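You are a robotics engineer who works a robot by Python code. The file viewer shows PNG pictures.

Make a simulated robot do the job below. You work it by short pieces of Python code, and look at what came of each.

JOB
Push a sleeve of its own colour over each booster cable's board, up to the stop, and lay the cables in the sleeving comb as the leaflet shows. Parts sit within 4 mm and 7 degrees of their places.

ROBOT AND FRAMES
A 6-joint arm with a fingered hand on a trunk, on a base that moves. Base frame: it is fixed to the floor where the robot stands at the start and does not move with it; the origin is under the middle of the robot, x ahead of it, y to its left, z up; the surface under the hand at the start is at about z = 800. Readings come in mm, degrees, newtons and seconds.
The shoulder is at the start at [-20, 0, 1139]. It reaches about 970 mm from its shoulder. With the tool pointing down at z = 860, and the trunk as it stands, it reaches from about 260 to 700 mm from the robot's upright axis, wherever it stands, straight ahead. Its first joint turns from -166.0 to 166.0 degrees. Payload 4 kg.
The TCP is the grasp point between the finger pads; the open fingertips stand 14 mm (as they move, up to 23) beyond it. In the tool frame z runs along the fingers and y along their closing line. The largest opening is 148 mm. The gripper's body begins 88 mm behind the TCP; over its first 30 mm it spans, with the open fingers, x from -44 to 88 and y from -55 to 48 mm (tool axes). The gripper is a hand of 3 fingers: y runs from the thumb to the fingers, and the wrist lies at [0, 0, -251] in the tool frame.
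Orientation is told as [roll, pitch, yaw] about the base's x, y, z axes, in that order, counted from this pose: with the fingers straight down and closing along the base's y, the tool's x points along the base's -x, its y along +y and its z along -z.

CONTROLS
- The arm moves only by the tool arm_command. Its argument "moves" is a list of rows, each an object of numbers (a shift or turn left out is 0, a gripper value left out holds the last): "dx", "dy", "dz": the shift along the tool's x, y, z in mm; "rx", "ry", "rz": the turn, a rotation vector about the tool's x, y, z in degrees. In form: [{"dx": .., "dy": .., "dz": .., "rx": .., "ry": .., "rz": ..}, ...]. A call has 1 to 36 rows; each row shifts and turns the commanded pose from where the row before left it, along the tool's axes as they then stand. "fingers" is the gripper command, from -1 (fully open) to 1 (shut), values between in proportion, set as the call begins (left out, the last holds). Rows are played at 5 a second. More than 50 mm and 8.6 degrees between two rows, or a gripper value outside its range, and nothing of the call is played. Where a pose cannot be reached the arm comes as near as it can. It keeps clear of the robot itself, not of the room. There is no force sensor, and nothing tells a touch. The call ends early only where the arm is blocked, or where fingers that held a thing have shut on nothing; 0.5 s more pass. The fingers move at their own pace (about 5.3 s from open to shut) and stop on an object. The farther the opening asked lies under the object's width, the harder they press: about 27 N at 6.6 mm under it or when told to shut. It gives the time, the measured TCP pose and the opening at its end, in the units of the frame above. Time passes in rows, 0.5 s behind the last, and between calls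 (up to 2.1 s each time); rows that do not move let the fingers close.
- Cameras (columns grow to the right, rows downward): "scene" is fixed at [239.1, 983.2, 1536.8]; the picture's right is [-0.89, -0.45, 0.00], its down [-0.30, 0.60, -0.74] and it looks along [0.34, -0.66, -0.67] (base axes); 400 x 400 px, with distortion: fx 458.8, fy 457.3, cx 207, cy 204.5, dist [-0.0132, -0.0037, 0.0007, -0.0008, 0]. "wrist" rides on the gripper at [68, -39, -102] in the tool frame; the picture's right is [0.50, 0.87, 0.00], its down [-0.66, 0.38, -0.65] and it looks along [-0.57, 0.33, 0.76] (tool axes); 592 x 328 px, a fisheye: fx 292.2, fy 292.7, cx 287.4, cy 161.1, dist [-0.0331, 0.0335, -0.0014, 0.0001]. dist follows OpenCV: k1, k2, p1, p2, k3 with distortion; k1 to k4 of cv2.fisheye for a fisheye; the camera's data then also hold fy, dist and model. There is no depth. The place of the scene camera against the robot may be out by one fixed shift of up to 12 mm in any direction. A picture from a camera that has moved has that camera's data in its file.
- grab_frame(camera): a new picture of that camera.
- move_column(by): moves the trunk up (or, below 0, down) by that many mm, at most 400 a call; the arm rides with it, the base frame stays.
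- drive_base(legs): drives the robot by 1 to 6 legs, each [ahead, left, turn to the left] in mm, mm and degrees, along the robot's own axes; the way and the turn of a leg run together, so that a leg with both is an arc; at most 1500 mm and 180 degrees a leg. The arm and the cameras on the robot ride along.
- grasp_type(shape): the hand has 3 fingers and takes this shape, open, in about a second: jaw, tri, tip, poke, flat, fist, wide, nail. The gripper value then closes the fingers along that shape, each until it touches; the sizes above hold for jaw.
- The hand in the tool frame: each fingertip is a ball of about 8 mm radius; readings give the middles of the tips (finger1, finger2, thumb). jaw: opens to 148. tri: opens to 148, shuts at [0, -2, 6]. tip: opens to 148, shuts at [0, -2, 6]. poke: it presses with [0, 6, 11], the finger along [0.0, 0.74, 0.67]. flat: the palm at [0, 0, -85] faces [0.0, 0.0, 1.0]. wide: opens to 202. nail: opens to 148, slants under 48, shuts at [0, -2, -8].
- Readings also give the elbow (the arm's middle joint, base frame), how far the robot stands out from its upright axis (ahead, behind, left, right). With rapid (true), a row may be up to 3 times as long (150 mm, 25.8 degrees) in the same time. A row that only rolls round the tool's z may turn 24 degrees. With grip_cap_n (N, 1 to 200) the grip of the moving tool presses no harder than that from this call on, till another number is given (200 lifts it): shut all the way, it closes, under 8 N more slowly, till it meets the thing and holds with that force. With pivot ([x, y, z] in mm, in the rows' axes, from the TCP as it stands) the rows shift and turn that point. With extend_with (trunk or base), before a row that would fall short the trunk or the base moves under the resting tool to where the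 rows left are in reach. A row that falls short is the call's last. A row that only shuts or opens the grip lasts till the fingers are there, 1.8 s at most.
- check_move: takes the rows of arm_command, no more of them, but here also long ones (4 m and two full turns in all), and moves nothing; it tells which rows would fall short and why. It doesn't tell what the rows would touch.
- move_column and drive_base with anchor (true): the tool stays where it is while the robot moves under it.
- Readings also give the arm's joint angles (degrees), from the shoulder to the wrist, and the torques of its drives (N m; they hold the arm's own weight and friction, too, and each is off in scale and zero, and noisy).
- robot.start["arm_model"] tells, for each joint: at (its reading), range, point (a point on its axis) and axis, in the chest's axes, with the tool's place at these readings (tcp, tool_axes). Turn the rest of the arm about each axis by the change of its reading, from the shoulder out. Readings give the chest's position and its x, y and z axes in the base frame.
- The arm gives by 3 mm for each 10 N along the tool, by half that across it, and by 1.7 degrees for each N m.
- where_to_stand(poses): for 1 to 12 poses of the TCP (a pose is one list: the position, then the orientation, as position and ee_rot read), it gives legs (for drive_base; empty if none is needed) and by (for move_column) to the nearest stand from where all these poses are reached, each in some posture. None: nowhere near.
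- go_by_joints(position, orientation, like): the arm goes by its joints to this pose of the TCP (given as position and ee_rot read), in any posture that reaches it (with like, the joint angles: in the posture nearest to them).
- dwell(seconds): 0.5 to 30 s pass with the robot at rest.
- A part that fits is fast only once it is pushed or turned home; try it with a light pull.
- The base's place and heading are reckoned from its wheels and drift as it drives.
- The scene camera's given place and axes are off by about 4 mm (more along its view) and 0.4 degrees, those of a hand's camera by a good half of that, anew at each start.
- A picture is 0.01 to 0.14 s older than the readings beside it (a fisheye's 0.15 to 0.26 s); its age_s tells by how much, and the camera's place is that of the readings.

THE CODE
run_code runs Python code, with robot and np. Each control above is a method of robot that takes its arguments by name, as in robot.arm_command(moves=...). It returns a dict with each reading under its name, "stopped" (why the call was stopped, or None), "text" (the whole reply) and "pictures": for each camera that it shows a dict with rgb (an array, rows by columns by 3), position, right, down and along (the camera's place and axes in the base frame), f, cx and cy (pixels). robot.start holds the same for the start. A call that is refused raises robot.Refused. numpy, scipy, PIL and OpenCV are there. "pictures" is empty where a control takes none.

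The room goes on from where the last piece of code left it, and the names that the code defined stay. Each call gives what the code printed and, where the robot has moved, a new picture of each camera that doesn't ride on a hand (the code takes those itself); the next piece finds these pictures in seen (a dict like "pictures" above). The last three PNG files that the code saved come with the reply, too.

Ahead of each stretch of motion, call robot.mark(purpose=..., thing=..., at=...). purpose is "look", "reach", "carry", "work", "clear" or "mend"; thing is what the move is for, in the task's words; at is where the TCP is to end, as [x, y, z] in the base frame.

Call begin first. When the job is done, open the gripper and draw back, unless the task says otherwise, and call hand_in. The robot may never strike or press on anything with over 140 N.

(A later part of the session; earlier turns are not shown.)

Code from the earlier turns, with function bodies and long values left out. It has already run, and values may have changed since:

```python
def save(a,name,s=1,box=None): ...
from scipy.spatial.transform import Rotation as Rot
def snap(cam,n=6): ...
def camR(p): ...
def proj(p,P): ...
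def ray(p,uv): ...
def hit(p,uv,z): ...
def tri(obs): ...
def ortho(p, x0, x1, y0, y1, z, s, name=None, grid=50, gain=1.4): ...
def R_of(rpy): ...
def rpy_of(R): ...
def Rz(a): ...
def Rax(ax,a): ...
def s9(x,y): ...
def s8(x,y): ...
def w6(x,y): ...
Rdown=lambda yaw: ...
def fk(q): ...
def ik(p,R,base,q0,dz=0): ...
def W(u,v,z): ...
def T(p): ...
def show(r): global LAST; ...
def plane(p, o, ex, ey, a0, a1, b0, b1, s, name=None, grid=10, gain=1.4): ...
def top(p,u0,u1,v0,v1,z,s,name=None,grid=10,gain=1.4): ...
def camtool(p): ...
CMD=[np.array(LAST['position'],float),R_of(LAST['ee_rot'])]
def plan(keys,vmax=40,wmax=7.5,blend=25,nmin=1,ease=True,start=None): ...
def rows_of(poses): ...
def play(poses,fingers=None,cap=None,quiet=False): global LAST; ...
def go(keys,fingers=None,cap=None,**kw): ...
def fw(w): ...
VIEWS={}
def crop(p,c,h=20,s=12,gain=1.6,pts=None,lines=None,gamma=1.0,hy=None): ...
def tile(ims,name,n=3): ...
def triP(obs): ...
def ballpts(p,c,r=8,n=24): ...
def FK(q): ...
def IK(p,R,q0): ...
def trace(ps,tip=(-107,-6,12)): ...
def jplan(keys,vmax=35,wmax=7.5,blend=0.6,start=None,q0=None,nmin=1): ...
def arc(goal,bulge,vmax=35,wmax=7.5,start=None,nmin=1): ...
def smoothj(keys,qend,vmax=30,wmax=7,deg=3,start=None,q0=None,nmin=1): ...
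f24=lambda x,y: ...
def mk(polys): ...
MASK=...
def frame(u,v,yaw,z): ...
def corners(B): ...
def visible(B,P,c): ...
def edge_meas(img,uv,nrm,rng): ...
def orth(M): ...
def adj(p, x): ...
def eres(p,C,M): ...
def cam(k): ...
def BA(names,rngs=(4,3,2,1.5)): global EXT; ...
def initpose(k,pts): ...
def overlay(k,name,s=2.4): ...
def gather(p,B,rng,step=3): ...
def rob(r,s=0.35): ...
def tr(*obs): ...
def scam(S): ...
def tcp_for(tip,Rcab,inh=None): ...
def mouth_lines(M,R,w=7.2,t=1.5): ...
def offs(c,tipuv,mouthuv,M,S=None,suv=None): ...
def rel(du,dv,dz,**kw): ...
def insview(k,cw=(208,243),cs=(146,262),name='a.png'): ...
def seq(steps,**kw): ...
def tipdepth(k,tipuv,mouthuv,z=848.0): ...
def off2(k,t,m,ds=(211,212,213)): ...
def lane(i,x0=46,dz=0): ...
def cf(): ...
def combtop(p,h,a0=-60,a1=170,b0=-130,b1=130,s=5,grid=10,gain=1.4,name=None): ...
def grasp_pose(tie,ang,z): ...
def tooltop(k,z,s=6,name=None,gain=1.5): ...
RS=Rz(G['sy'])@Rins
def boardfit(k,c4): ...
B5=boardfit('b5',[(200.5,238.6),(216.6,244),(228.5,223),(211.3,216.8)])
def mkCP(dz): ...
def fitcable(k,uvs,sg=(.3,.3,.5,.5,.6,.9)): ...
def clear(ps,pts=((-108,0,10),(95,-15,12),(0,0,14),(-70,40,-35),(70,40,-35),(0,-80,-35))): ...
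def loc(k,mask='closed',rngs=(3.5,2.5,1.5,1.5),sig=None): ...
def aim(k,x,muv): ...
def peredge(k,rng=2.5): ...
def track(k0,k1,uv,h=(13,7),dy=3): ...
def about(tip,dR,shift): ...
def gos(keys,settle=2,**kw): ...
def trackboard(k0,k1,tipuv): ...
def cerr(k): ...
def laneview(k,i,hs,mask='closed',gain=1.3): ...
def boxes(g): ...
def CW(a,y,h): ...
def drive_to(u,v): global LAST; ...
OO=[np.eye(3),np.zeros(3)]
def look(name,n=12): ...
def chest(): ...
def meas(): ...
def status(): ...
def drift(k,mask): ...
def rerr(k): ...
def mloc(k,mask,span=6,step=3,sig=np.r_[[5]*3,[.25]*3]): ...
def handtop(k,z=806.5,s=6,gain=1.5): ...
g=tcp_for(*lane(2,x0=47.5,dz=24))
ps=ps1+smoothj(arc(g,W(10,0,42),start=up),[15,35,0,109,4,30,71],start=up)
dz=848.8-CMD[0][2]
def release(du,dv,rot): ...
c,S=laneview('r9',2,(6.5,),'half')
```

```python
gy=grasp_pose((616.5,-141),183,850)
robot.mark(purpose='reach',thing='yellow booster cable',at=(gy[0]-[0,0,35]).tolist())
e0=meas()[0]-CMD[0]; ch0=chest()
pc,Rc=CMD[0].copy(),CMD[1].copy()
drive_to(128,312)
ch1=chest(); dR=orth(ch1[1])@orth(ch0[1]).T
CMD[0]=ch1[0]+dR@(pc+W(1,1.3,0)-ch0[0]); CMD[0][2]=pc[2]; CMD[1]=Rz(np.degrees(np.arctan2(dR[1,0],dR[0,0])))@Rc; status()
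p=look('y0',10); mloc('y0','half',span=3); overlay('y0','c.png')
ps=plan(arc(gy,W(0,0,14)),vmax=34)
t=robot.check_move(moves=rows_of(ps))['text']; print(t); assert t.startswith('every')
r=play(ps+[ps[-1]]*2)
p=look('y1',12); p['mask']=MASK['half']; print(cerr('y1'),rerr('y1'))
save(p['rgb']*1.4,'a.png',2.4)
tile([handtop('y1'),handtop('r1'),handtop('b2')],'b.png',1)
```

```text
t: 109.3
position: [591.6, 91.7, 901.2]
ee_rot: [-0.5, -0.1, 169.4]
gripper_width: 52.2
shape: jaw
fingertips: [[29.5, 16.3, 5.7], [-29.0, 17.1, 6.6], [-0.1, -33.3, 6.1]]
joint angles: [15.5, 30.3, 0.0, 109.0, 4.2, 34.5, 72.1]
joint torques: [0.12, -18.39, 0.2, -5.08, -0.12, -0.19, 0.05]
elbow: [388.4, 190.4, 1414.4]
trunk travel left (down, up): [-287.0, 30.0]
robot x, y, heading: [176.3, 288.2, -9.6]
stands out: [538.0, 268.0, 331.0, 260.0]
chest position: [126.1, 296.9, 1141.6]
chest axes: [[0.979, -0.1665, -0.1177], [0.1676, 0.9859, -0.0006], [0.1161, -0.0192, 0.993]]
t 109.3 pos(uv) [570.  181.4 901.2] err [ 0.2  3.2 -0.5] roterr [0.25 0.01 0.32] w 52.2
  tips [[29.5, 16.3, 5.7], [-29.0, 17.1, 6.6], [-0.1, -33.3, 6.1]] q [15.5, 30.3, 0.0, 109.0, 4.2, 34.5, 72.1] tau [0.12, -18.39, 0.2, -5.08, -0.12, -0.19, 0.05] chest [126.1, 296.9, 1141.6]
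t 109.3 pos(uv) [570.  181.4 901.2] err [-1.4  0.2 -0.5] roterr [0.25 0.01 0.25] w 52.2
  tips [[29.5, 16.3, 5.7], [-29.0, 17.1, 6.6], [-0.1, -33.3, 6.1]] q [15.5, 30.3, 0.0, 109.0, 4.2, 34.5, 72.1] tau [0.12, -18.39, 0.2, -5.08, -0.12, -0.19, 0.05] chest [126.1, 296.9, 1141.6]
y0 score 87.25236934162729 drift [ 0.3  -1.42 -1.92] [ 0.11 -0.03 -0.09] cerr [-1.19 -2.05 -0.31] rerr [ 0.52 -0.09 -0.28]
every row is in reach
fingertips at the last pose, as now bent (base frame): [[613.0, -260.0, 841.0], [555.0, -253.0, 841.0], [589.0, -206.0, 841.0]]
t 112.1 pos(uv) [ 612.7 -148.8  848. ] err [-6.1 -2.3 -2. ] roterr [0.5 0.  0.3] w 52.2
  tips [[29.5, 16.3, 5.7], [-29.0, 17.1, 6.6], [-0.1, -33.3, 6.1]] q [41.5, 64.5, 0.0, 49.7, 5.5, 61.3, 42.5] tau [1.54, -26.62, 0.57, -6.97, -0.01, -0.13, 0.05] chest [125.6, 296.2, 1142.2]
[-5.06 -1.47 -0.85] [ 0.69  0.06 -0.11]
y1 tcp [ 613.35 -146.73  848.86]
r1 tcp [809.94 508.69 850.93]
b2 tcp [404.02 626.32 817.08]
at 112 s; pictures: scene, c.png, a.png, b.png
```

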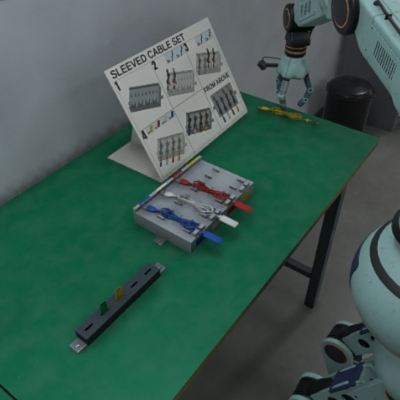

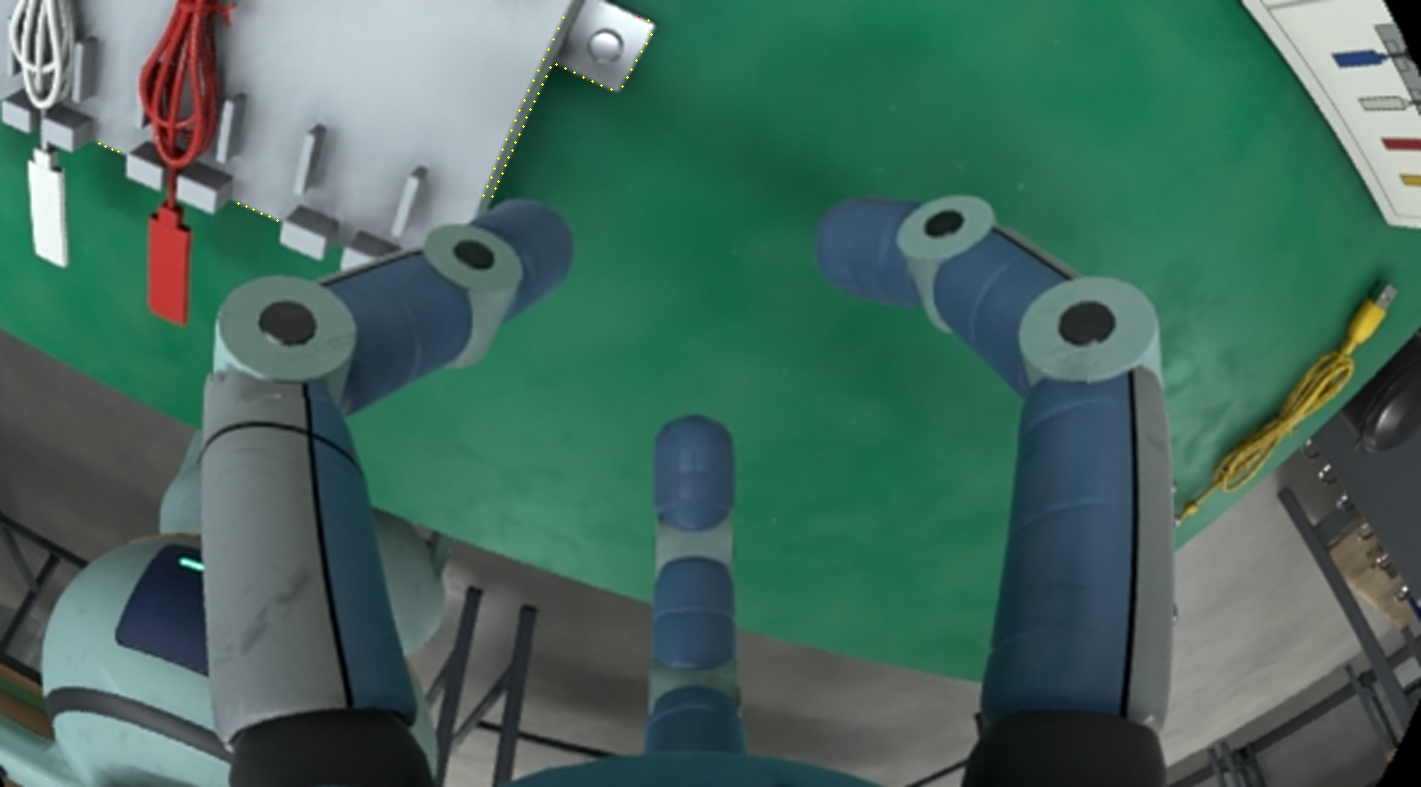

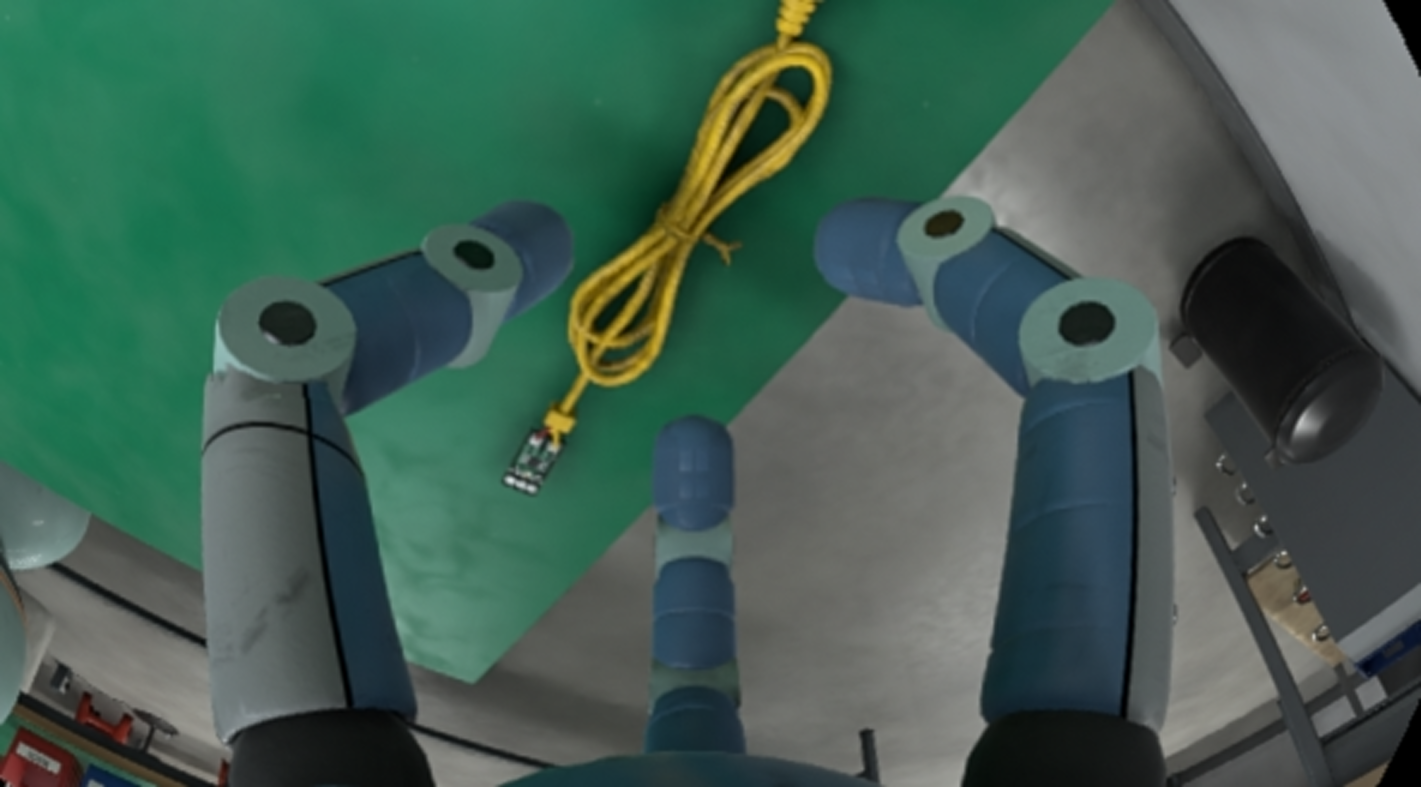

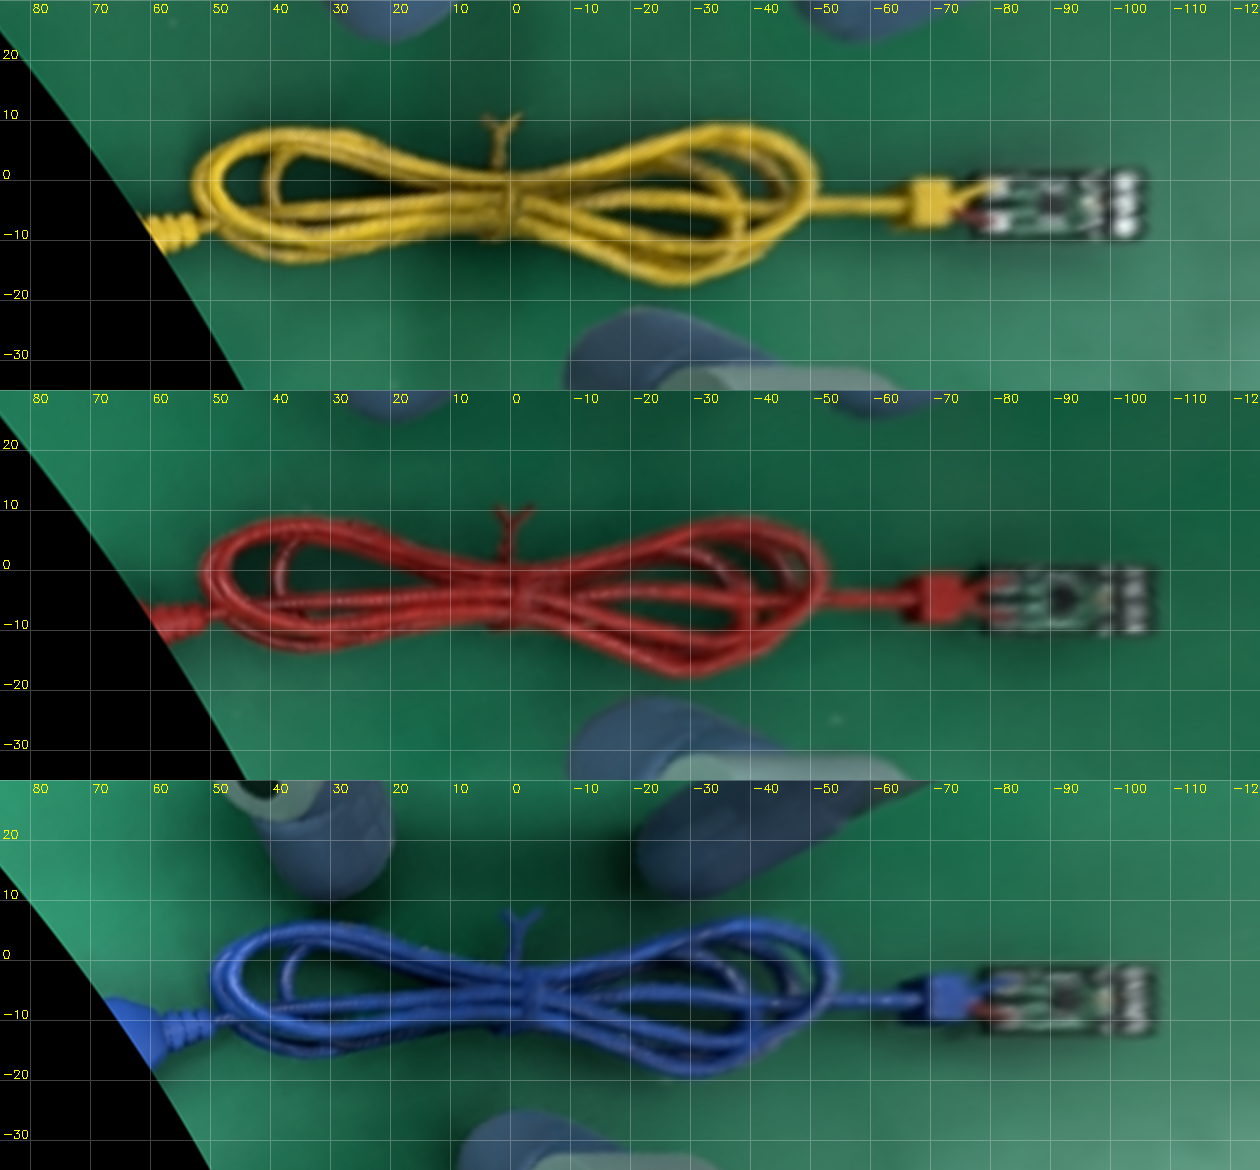

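```python
pm,Rm=meas(); CMD[0]=W(613.1,-147.5,848.5); CMD[1]=CMD[1]@Rot.from_rotvec(np.radians([0.42,0,0.25])).as_matrix()
yaw=np.degrees(np.arctan2(-CMD[1][0,1],CMD[1][1,1]))
g=(CMD[0]+Rdown(yaw)@[3.0,2.3,0],Rdown(yaw)); g[0][2]=814.8
r=go([g],vmax=14)
r=play([g]*3,fingers=1,cap=25)
p=look('y2',8); p['mask']=MASK['closed']
tile([crop(VIEWS[k],(280,135),95,4,hy=135,gain=1.4) for k in ('r2','y2')],'a.png',2)
tile([crop(VIEWS[k],cc,20,9,gain=g_,gamma=.8) for k,g_ in (('y2',1.4),) for cc in [(215,228),(274,133),(325,28)]],'b.png',3)
```

```text
t 113.4 pos(uv) [ 618.9 -149.9  815. ] err [ 2.7 -0.2  0.2] roterr [-0.    0.2   0.05] w 52.1
  tips [[29.5, 16.3, 5.7], [-29.0, 17.1, 6.6], [-0.1, -33.3, 6.1]] q [41.1, 68.4, 0.0, 47.2, 5.3, 59.3, 42.9] tau [0.87, -24.04, 0.29, -6.73, 0.02, 0.01, 0.05] chest [125.4, 296.3, 1142.2]
t 116.1 pos(uv) [ 618.  -149.9  814.5] err [ 1.8 -0.3 -0.3] roterr [0.1  0.3  0.05] w 11.3
  tips [[4.9, 2.0, 6.0], [-5.6, 2.4, 5.0], [0.2, -18.5, 5.1]] q [41.1, 68.4, 0.0, 47.1, 5.5, 59.3, 42.8] tau [1.91, -25.71, 0.37, -7.31, -0.04, -0.06, -0.01] chest [125.6, 296.1, 1142.2]
at 116 s; pictures: scene, a.png, b.png
```

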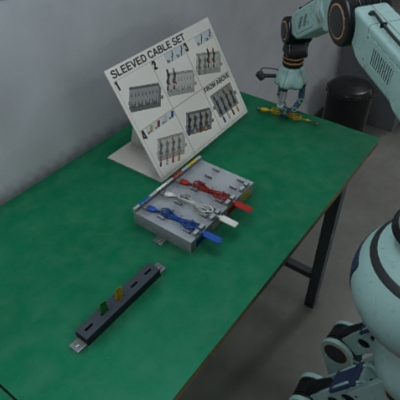

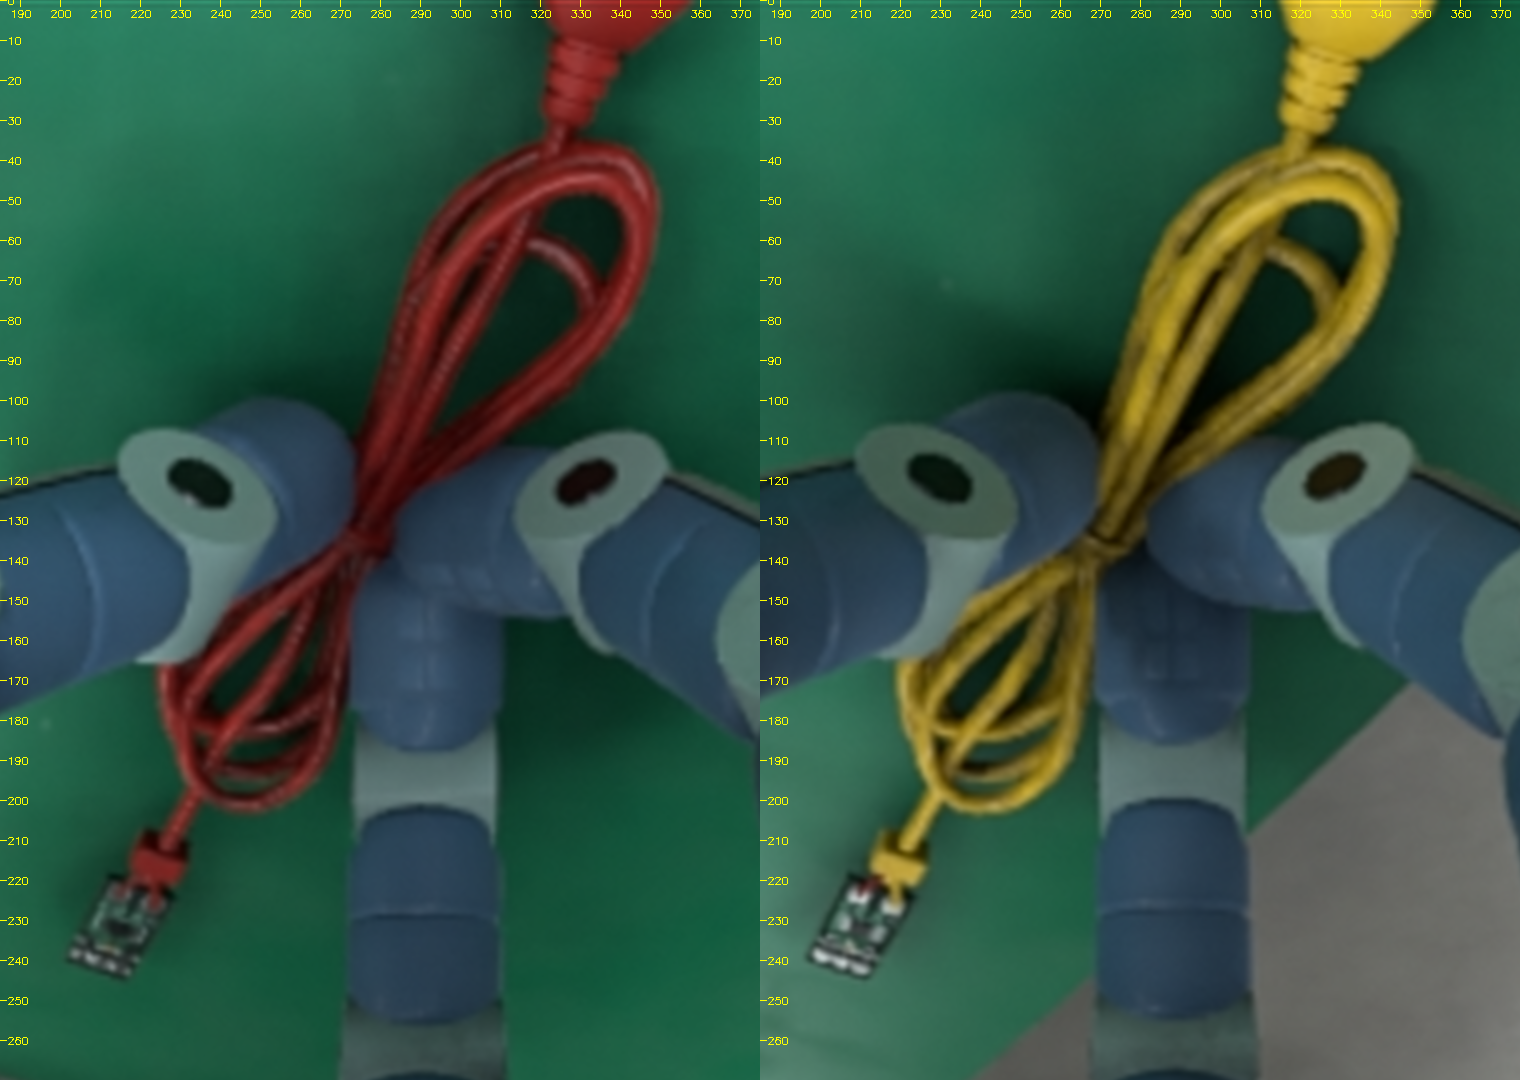

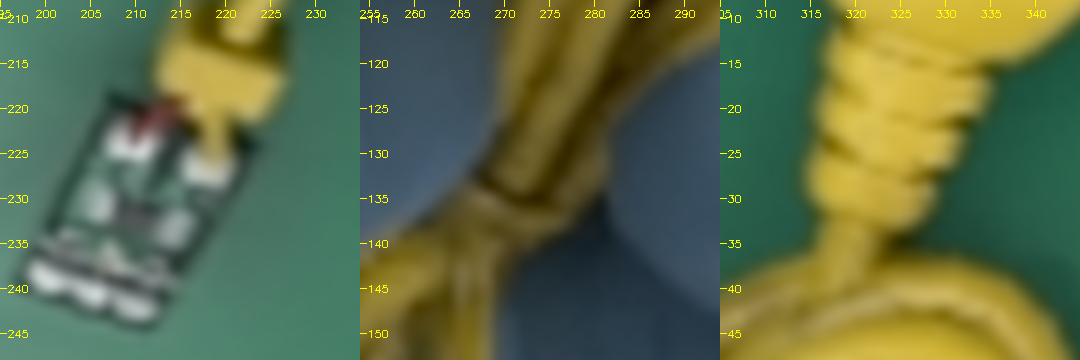

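```python
x=fitcable('y2',[(196,240),(212,245.4),(224.4,224.2),(207,218),(321.3,32),(271.5,136.5)])
INH=x.copy(); INH[2]-=0.2
CMD[0]=CMD[0]+W(1.5,-0.3,0)
print('yellow mouth',tr(('b4',(501.2,165.5)),('b2',f24(1285,528)),('W1',f24(834,377)),('S0',s8(465,313))))
MY=W(543.4,666.6,848)
pre=tcp_for(MY+[0,0,22],RS)
up=(CMD[0]+[0,0,45],CMD[1])
ps=plan([up],vmax=15)[:-1]; up=ps[-1]
ps+=smoothj(arc(pre,W(25,0,55),start=up),[-62,53,0,120,60,-92,88],start=up,vmax=42)
ps+=[(pre[0]-[0,0,d],pre[1]) for d in (6,10,12,12,12)]
print(len(ps)); trace(ps,(-108,-5,9)); t=robot.check_move(moves=rows_of(ps))['text']; print(t)
```

```text
y2 in tool [-109.     -5.14    8.95    0.26   -0.26   -1.33] tip [ 508.71 -150.02  805.19] range 211.67 res [-0.1  0.1 -0.  -0.3  0.2 -0.2  0.5  0.7  0.6  0.3 -1.8 -0.9  0.1 -0.1 -0.3]
yellow mouth (array([543.04, 667.1 , 848.23]), [array([0.2, 0.6]), array([-0.3,  0.7]), array([-0. , -0.3]), array([-0.2,  0.3])])
32
[ 617.71 -149.95  819.99] tip [ 509.59 -150.14  810.99] usb [ 711.88 -130.41  807.99] wrist [ 617.71 -149.95 1070.99] [41.12 68.    0.   47.04  5.14 59.96 43.  ]
[ 617.71 -149.95  831.53] tip [ 509.59 -150.14  822.53] usb [ 711.88 -130.41  819.53] wrist [ 617.71 -149.95 1082.53] [41.19 66.78  0.   47.59  5.11 60.63 43.  ]
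[ 617.71 -149.95  843.07] tip [ 509.59 -150.14  834.07] usb [ 711.88 -130.41  831.07] wrist [ 617.71 -149.95 1094.07] [41.27 65.62  0.   48.02  5.08 61.36 42.99]
[ 617.71 -149.95  854.61] tip [ 509.59 -150.14  845.61] usb [ 711.88 -130.41  842.61] wrist [ 617.71 -149.95 1105.61] [41.34 64.5   0.   48.36  5.05 62.14 42.99]
[ 621.29 -137.72  858.94] tip [ 513.42 -138.44  847.4 ] usb [ 715.59 -117.49  849.38] wrist [ 615.4  -140.58 1109.85] [40.91 62.26  0.   52.3   6.71 59.91 42.12]
[ 626.41 -109.57  869.13] tip [ 519.26 -110.8   852.19] usb [720.91 -88.5  864.72] wrist [ 608.02 -117.64 1119.33] [39.9  57.26  0.   61.06 10.36 54.91 40.25]
[628.18 -80.18 880.07] tip [521.94 -81.1  858.12] usb [722.79 -59.15 880.34] wrist [ 598.08  -91.18 1129.02] [38.73 52.2   0.   69.82 13.85 49.74 38.65]
[627.23 -49.45 891.66] tip [522.05 -49.5  865.08] usb [721.9  -29.18 896.09] wrist [ 586.19  -60.48 1139.04] [37.26 47.04  0.   78.58 17.07 44.28 37.52]
[624.17 -17.11 903.73] tip [520.19 -15.98 872.8 ] usb [718.86   1.88 911.88] wrist [ 572.77  -24.78 1149.29] [35.33 41.76  0.   87.34 19.88 38.37 37.12]
[619.73  17.44 916.14] tip [517.17  19.77 880.85] usb [714.37  34.84 927.8 ] wrist [ 558.04   16.79 1159.43] [32.72 36.35  0.   96.1  22.15 31.77 37.76]
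[614.96  55.05 928.69] tip [514.25  58.25 888.47] usb [709.32  70.82 944.22] wrist [ 541.91   64.94 1168.62] [ 29.15  30.88   0.   104.82  23.72  24.19  39.8 ]
[611.45  94.06 940.33] tip [513.29  97.54 894.26] usb [705.11 108.59 960.59] wrist [ 525.12  116.03 1174.99] [ 24.65  25.92   0.   112.85  24.44  15.91  43.34]
[609.98 133.63 950.45] tip [515.35 136.78 897.48] usb [702.25 147.5  976.67] wrist [ 507.91  166.37 1177.41] [ 19.44  21.87   0.   119.85  24.53   7.26  48.02]
[610.02 173.4  958.85] tip [520.04 175.92 898.3 ] usb [700.02 187.17 992.1 ] wrist [ 490.28  213.38 1175.79] [ 13.8   18.91   0.   125.77  24.33  -1.5   53.32]
[610.3  213.42 965.64] tip [526.01 215.44 897.37] usb [ 697.06  227.36 1006.54] wrist [ 472.04  256.28 1170.7 ] [  7.92  17.04   0.   130.77  24.19 -10.26  58.79]
[609.54 253.6  971.07] tip [531.79 255.57 895.43] usb [ 692.17  267.68 1019.72] wrist [ 453.07  295.26 1162.86] [  1.89  16.17   0.   135.01  24.35 -19.02  64.14]
[606.97 293.38 975.37] tip [536.32 295.89 893.07] usb [ 684.75  307.39 1031.47] wrist [ 433.49  330.74 1152.88] [ -4.27  16.24   0.   138.57  24.98 -27.78  69.2 ]
[602.45 332.16 978.81] tip [539.22 335.68 890.72] usb [ 674.84  345.83 1041.8 ] wrist [ 413.63  363.3  1141.23] [-10.53  17.2    0.   141.45  26.22 -36.54  73.81]
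[596.47 369.68 981.69] tip [540.9  374.41 888.63] usb [ 663.    382.89 1050.92] wrist [ 394.04  393.89 1128.09] [-16.93  19.06   0.   143.56  28.19 -45.3   77.88]
[589.95 406.48 984.25] tip [542.42 412.23 886.9 ] usb [ 650.08  419.38 1059.17] wrist [ 375.35  423.97 1113.26] [-23.53  21.85   0.   144.72  31.01 -54.06  81.3 ]
[583.88 444.46 986.64] tip [545.22 450.69 885.46] usb [ 636.72  457.44 1066.85] wrist [ 358.2   455.98 1095.9 ] [-30.46  25.69   0.   144.55  34.85 -62.82  83.99]
[578.88 484.92 988.52] tip [550.04 491.01 884.12] usb [ 623.51  498.41 1073.5 ] wrist [ 343.56  491.74 1075.57] [-37.51  30.49   0.   142.6   39.66 -71.1   85.71]
[574.29 525.52 989.17] tip [555.16 531.27 882.53] usb [ 610.67  539.56 1077.9 ] wrist [ 331.85  529.32 1054.04] [-43.9   35.55   0.   139.01  44.73 -77.9   86.39]
[567.97 565.89 988.2 ] tip [558.04 571.6  880.32] usb [ 596.51  580.08 1079.73] wrist [ 320.83  568.16 1032.02] [-49.62  40.58   0.   134.26  49.74 -83.36  86.35]
[557.98 605.42 985.54] tip [556.54 611.56 877.24] usb [ 579.25  619.25 1079.08] wrist [ 308.17  607.52 1009.84] [-54.85  45.48   0.   128.78  54.63 -87.88  85.89]
[542.83 643.09 981.24] tip [549.16 650.04 873.16] usb [ 557.42  656.13 1076.17] wrist [291.93 646.2  987.65] [-59.78  50.28   0.   122.95  59.38 -91.86  85.21]
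[534.04 659.07 978.81] tip [543.64 666.43 871.  ] usb [ 545.8   671.67 1074.19] wrist [283.07 662.94 977.67] [-61.94  52.4    0.   120.29  61.49 -93.56  84.88]
[534.04 659.07 972.81] tip [543.64 666.43 865.  ] usb [ 545.8   671.67 1068.19] wrist [283.07 662.94 971.67] [-61.85  53.34   0.   119.84  61.43 -93.78  85.31]
[534.04 659.07 968.81] tip [543.64 666.43 861.  ] usb [ 545.8   671.67 1064.19] wrist [283.07 662.94 967.67] [-61.79  53.97   0.   119.53  61.39 -93.93  85.6 ]
[534.04 659.07 966.81] tip [543.64 666.43 859.  ] usb [ 545.8   671.67 1062.19] wrist [283.07 662.94 965.67] [-61.76  54.28   0.   119.37  61.37 -94.    85.73]
[534.04 659.07 966.81] tip [543.64 666.43 859.  ] usb [ 545.8   671.67 1062.19] wrist [283.07 662.94 965.67] [-61.76  54.28   0.   119.37  61.37 -94.    85.73]
[534.04 659.07 966.81] tip [543.64 666.43 859.  ] usb [ 545.8   671.67 1062.19] wrist [283.07 662.94 965.67] [-61.76  54.28   0.   119.37  61.37 -94.    85.73]
every row is in reach
fingertips at the last pose, as now bent (base frame): [[636.0, 567.0, 970.0], [636.0, 567.0, 960.0], [639.0, 587.0, 965.0]]
at 116 s; pictures: scene
```

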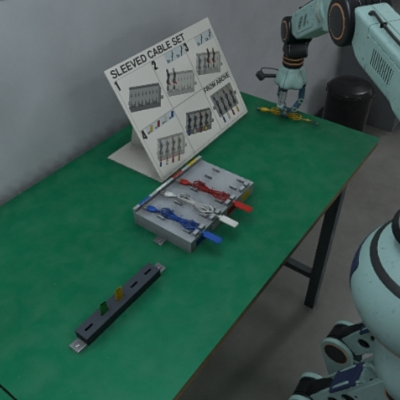

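```python
robot.mark(purpose='carry',thing='yellow booster cable',at=ps[-1][0].tolist())
r=play(ps)
p=look('y3',16); p['S']=snap('scene',8); c=mloc('y3','closed',span=4,step=2,sig=np.r_[[3]*3,[.2]*3]); S=scam(p['S'])
tile([crop(c,(204,245),18,20,gain=2,gamma=.7),crop(S,(116,287),18,20,gain=2,gamma=.7)],'a.png',2)
tile([crop(VIEWS[k],cc,20,9,gain=g_,gamma=.8) for k,g_ in (('b5',2),('y3',1.7)) for cc in [(215,228),(274,133),(325,28)]],'b.png',3)
overlay('y3','c.png'); print(trackboard('b5','y3',B5[:2].mean(0)))
```

```text
t 122.7 pos(uv) [533.8 658.5 966.7] err [-0.3 -0.6 -0.1] roterr [-0.02 -0.05  0.05] w 11.3
  tips [[4.9, 2.0, 6.0], [-5.6, 2.4, 5.0], [0.2, -18.5, 5.1]] q [-61.7, 54.6, 0.0, 119.1, 61.2, -94.0, 85.9] tau [-2.44, -20.1, 0.36, -1.78, -0.12, -1.23, 0.06] chest [125.7, 296.1, 1142.2]
y3 score 355.5690164164712 drift [-1.31 -0.23 -0.14] [ 0.19 -0.05 -0.1 ] cerr [-0.57  0.98 -3.23] rerr [ 0.14 -0.01  0.11]
[203.19 243.  ]
at 123 s; pictures: scene, a.png, b.png, c.png
```

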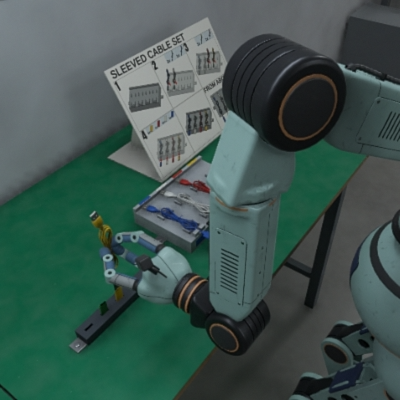

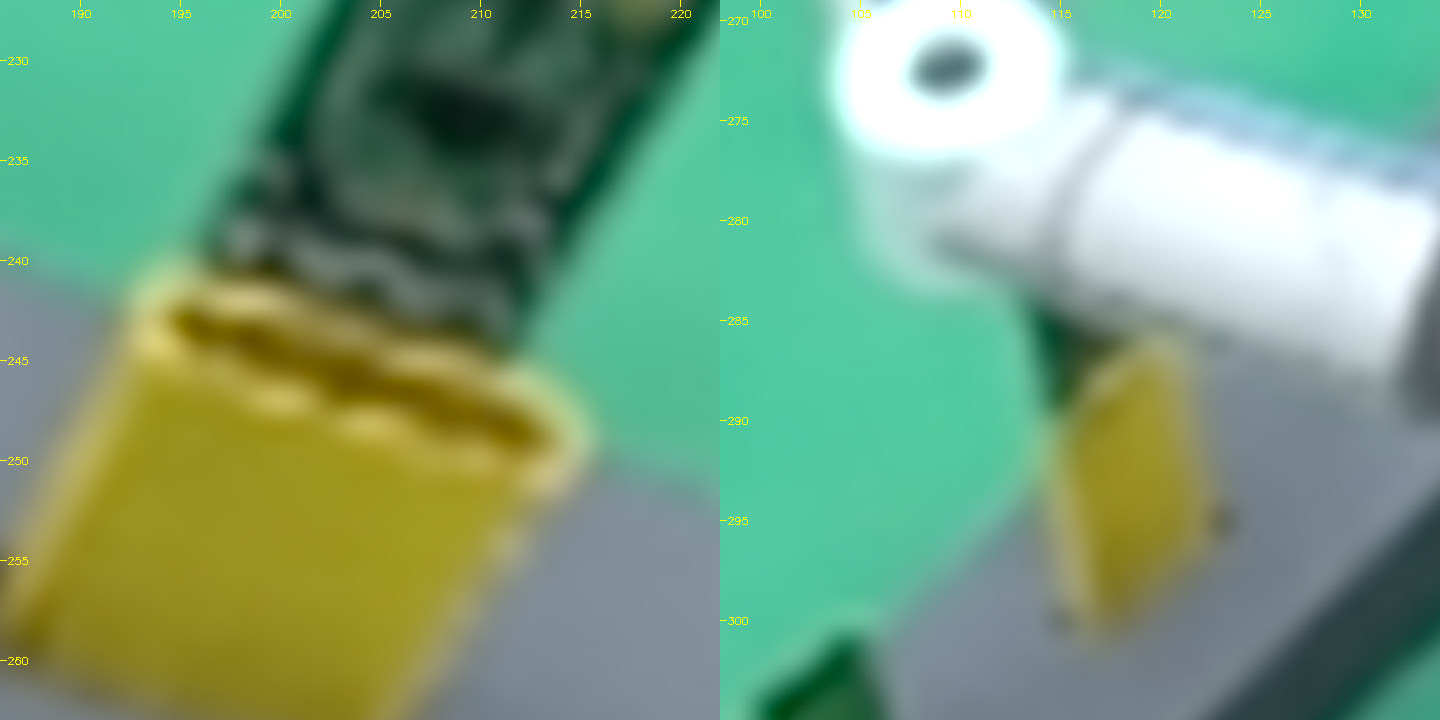

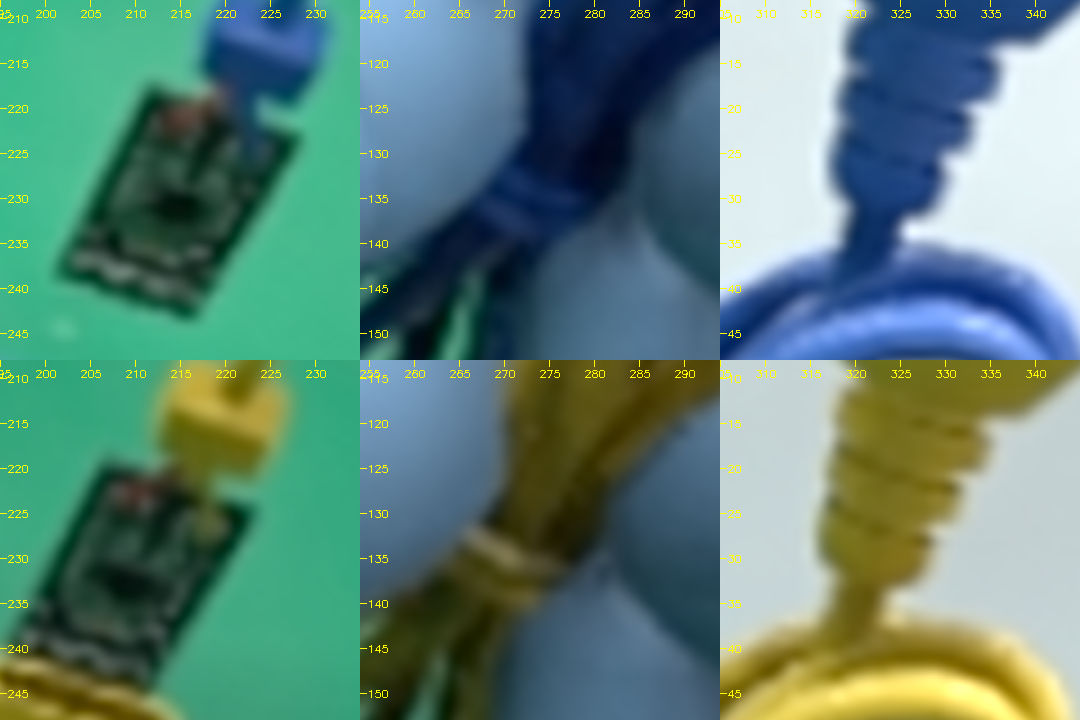

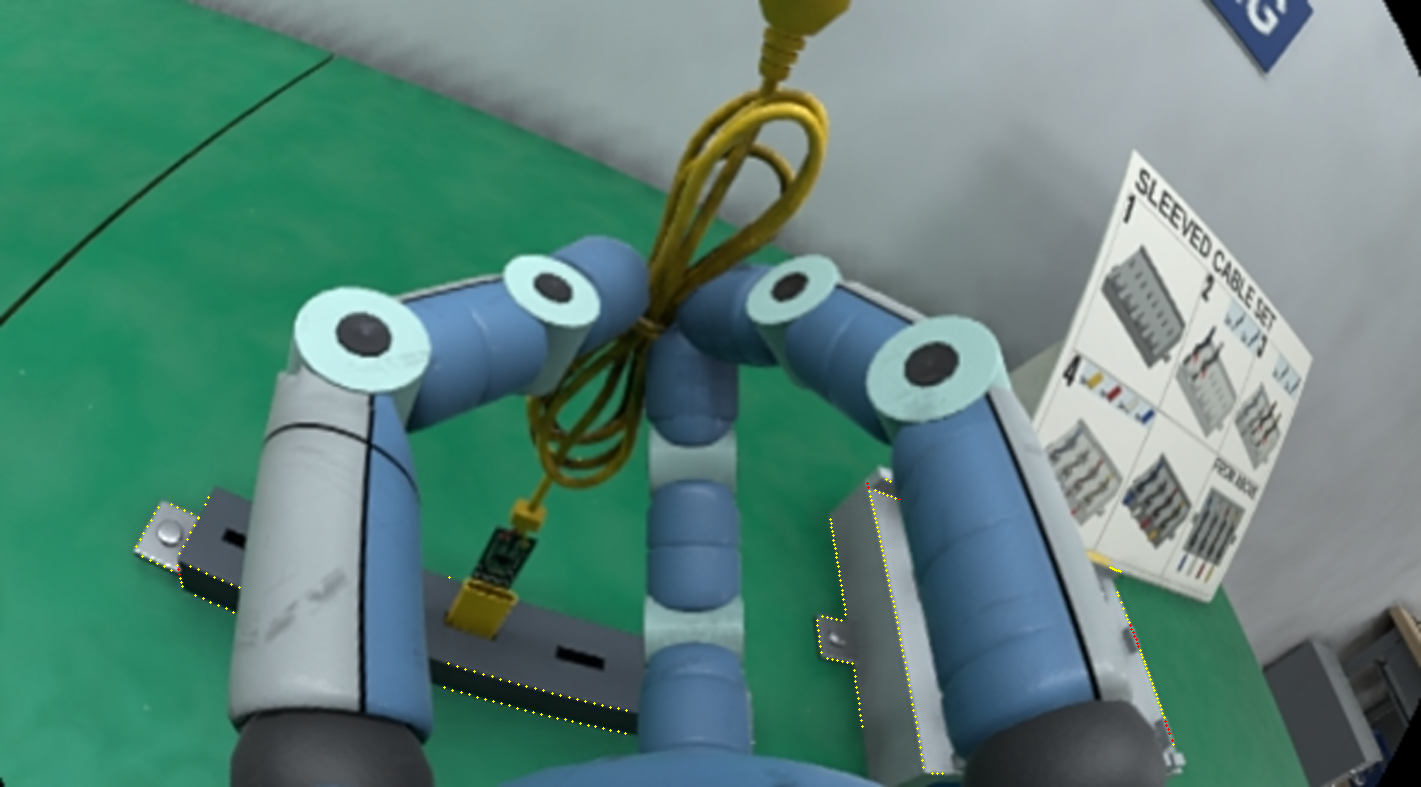

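```python
TY=np.array([203.19,243.0])
x=fitcable('y3',list(B5+TY-B5[:2].mean(0))+[(321.4,32),(271,136.8)])
tip,M=aim('y3',x,(204.0,245.8))
print(VIEWS['y3']['cmd'][1].T@(VIEWS['y3']['position']-meas()[0]))
peredge('y3')
```

```text
y3 in tool [-109.48   -6.      7.3     0.63   -0.4    -1.07] tip [541.4  668.47 854.31] range 211.08 res [-0.7  0.1  0.9  0.4  0.3 -0.9 -0.1  0.1  0.6  0.3 -1.8 -0.5  0.2 -0.1 -0.2]
mouth [543.23 666.46 848.  ] tip-mouth [-1.84  2.01  6.31]
[  66.03  -40.44 -100.17]
(0, 0, 2) 45 0.0 0.1 [197.28 287.43   0.27  -0.96]
(0, 2, 6) 9 -0.25 0.23 [ 74.75 239.2    0.98  -0.2 ]
(0, 4, 6) 44 0.06 0.09 [190.41 274.91   0.29  -0.95]
(0, 5, 7) 2 -0.25 0.13 [185.76 239.61   0.32  -0.95]
(0, 6, 7) 12 0.06 0.1 [ 80.21 218.84   0.89   0.46]
(1, 4, 6) 9 -0.37 0.6 [ 66.31 234.21   0.42  -0.91]
(1, 5, 7) 7 0.13 0.08 [ 75.49 212.03   0.42  -0.91]
(1, 6, 7) 10 0.0 0.06 [ 61.04 218.99   0.88   0.48]
(2, 2, 3) 49 0.0 0.14 [351.47 253.55   0.99  -0.15]
(2, 4, 5) 59 0.0 0.36 [476.74 276.27   0.94  -0.35]
(2, 4, 6) 5 0.0 0.06 [390.25 321.72   0.05  -1.  ]
(2, 6, 7) 80 0.0 0.24 [372.48 256.06   0.98  -0.2 ]
(3, 0, 2) 10 -0.19 0.13 [368.78 205.52   0.36  -0.93]
(3, 4, 6) 13 0.0 0.58 [435.17 225.33   0.37  -0.93]
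(4, 4, 6) 9 -0.12 0.1 [349.84 274.85   0.2   -0.98]
(4, 5, 7) 7 -0.25 0.08 [346.14 256.93   0.24  -0.97]
(4, 6, 7) 10 0.12 0.16 [340.64 264.61   0.99  -0.12]
at 123 s; pictures: none, as the robot has not moved
```

```python
OO[1]=OO[1]+W(-0.8,-0.6,0)
robot.mark(purpose='work',thing='yellow sleeve over the yellow cable\'s board',at=(CMD[0]+W(1.8,-2.0,-44)).tolist())
r=seq([(1.8,-2.0,-2.8),(0,0,-2.0),(0,0,0),(0,0,0)])
c,S=insview('y4',cw=(204,243),cs=(116,287))
print(cerr('y4'),proj(c,M),trackboard('y3','y4',TY))
off2('y4',TY,proj(c,M),(211.1,))
```

```text
t 123.5 pos(uv) [535.7 657.6 960.8] err [-0.1  0.5 -1.2] roterr [-0.02 -0.07  0.05] w 11.3
  tips [[4.9, 2.0, 6.0], [-5.6, 2.4, 5.0], [0.2, -18.5, 5.1]] q [-61.4, 55.3, 0.0, 118.8, 60.9, -94.1, 86.1] tau [-2.25, -19.94, 0.27, -2.04, -0.16, -1.3, 0.03] chest [125.6, 296.1, 1142.2]
loc y4 [-1.45 -0.9  -0.73  0.04 -0.06  0.07] 393 0.12 cam in cmd [  65.89  -40.89 -101.99]
cam [ 434.17  697.99 1028.38]
[-0.24  2.25 -2.36] [203.96 244.99] [203.19 243.  ]
y4 211.1 [0.06 1.2  2.23] [543.23 666.46 848.  ]
at 124 s; pictures: scene, a.png
```

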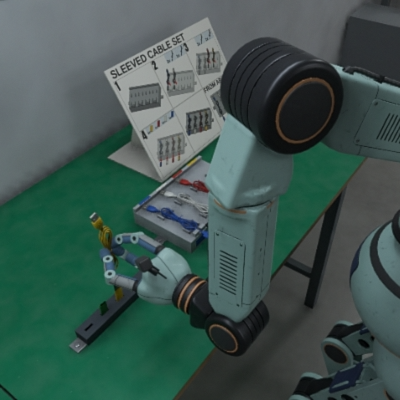

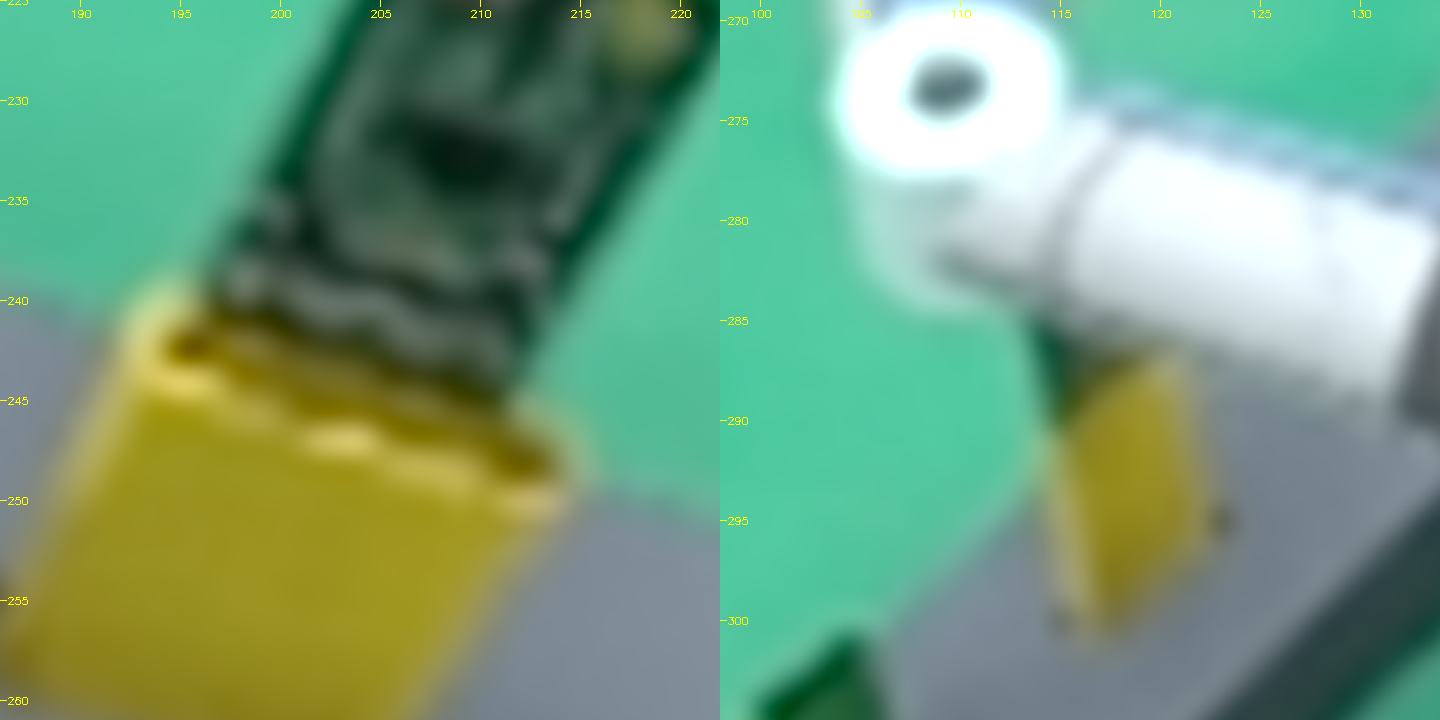

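```python
r=seq([(-0.1,-0.7,-0.5),(0,0,-1.7),(0,0,-2.6)])
if r['joint torques'][5]<-0.9:
    r=seq([(0.2,0,-4),(0,0,-6),(0,0,-7),(0,0,-7),(0,0,-5),(0,0,-3),(0,0,-1.5),(0,0,0)])
c,S=insview('y5',cw=(212,230),cs=(116,287))
```

```text
t 124.4 pos(uv) [537.  656.5 955.6] err [ 1.3  0.1 -1.6] roterr [ 0.18 -0.06  0.15] w 11.3
  tips [[4.9, 2.0, 6.0], [-5.6, 2.4, 5.0], [0.2, -18.5, 5.1]] q [-61.1, 56.0, 0.0, 118.5, 60.7, -94.3, 86.6] tau [-1.92, -19.74, 0.4, -2.29, -0.17, -1.33, 0.03] chest [125.7, 296.1, 1142.2]
t 126.1 pos(uv) [535.7 655.8 923.4] err [-0.2 -0.6 -0.3] roterr [0.28 0.12 0.22] w 11.3
  tips [[4.9, 2.0, 6.0], [-5.6, 2.4, 5.0], [0.2, -18.5, 5.1]] q [-60.6, 61.1, 0.0, 115.4, 60.3, -95.4, 88.5] tau [-2.18, -17.67, 0.45, -0.4, 0.0, 0.2, 0.03] chest [125.3, 295.8, 1142.3]
loc y5 [-1.24 -1.28 -0.6  -0.01 -0.03  0.07] 434 0.13 cam in cmd [  67.27  -40.94 -101.04]
cam [435.21 697.3  991.46]
at 126 s; pictures: scene, a.png
```

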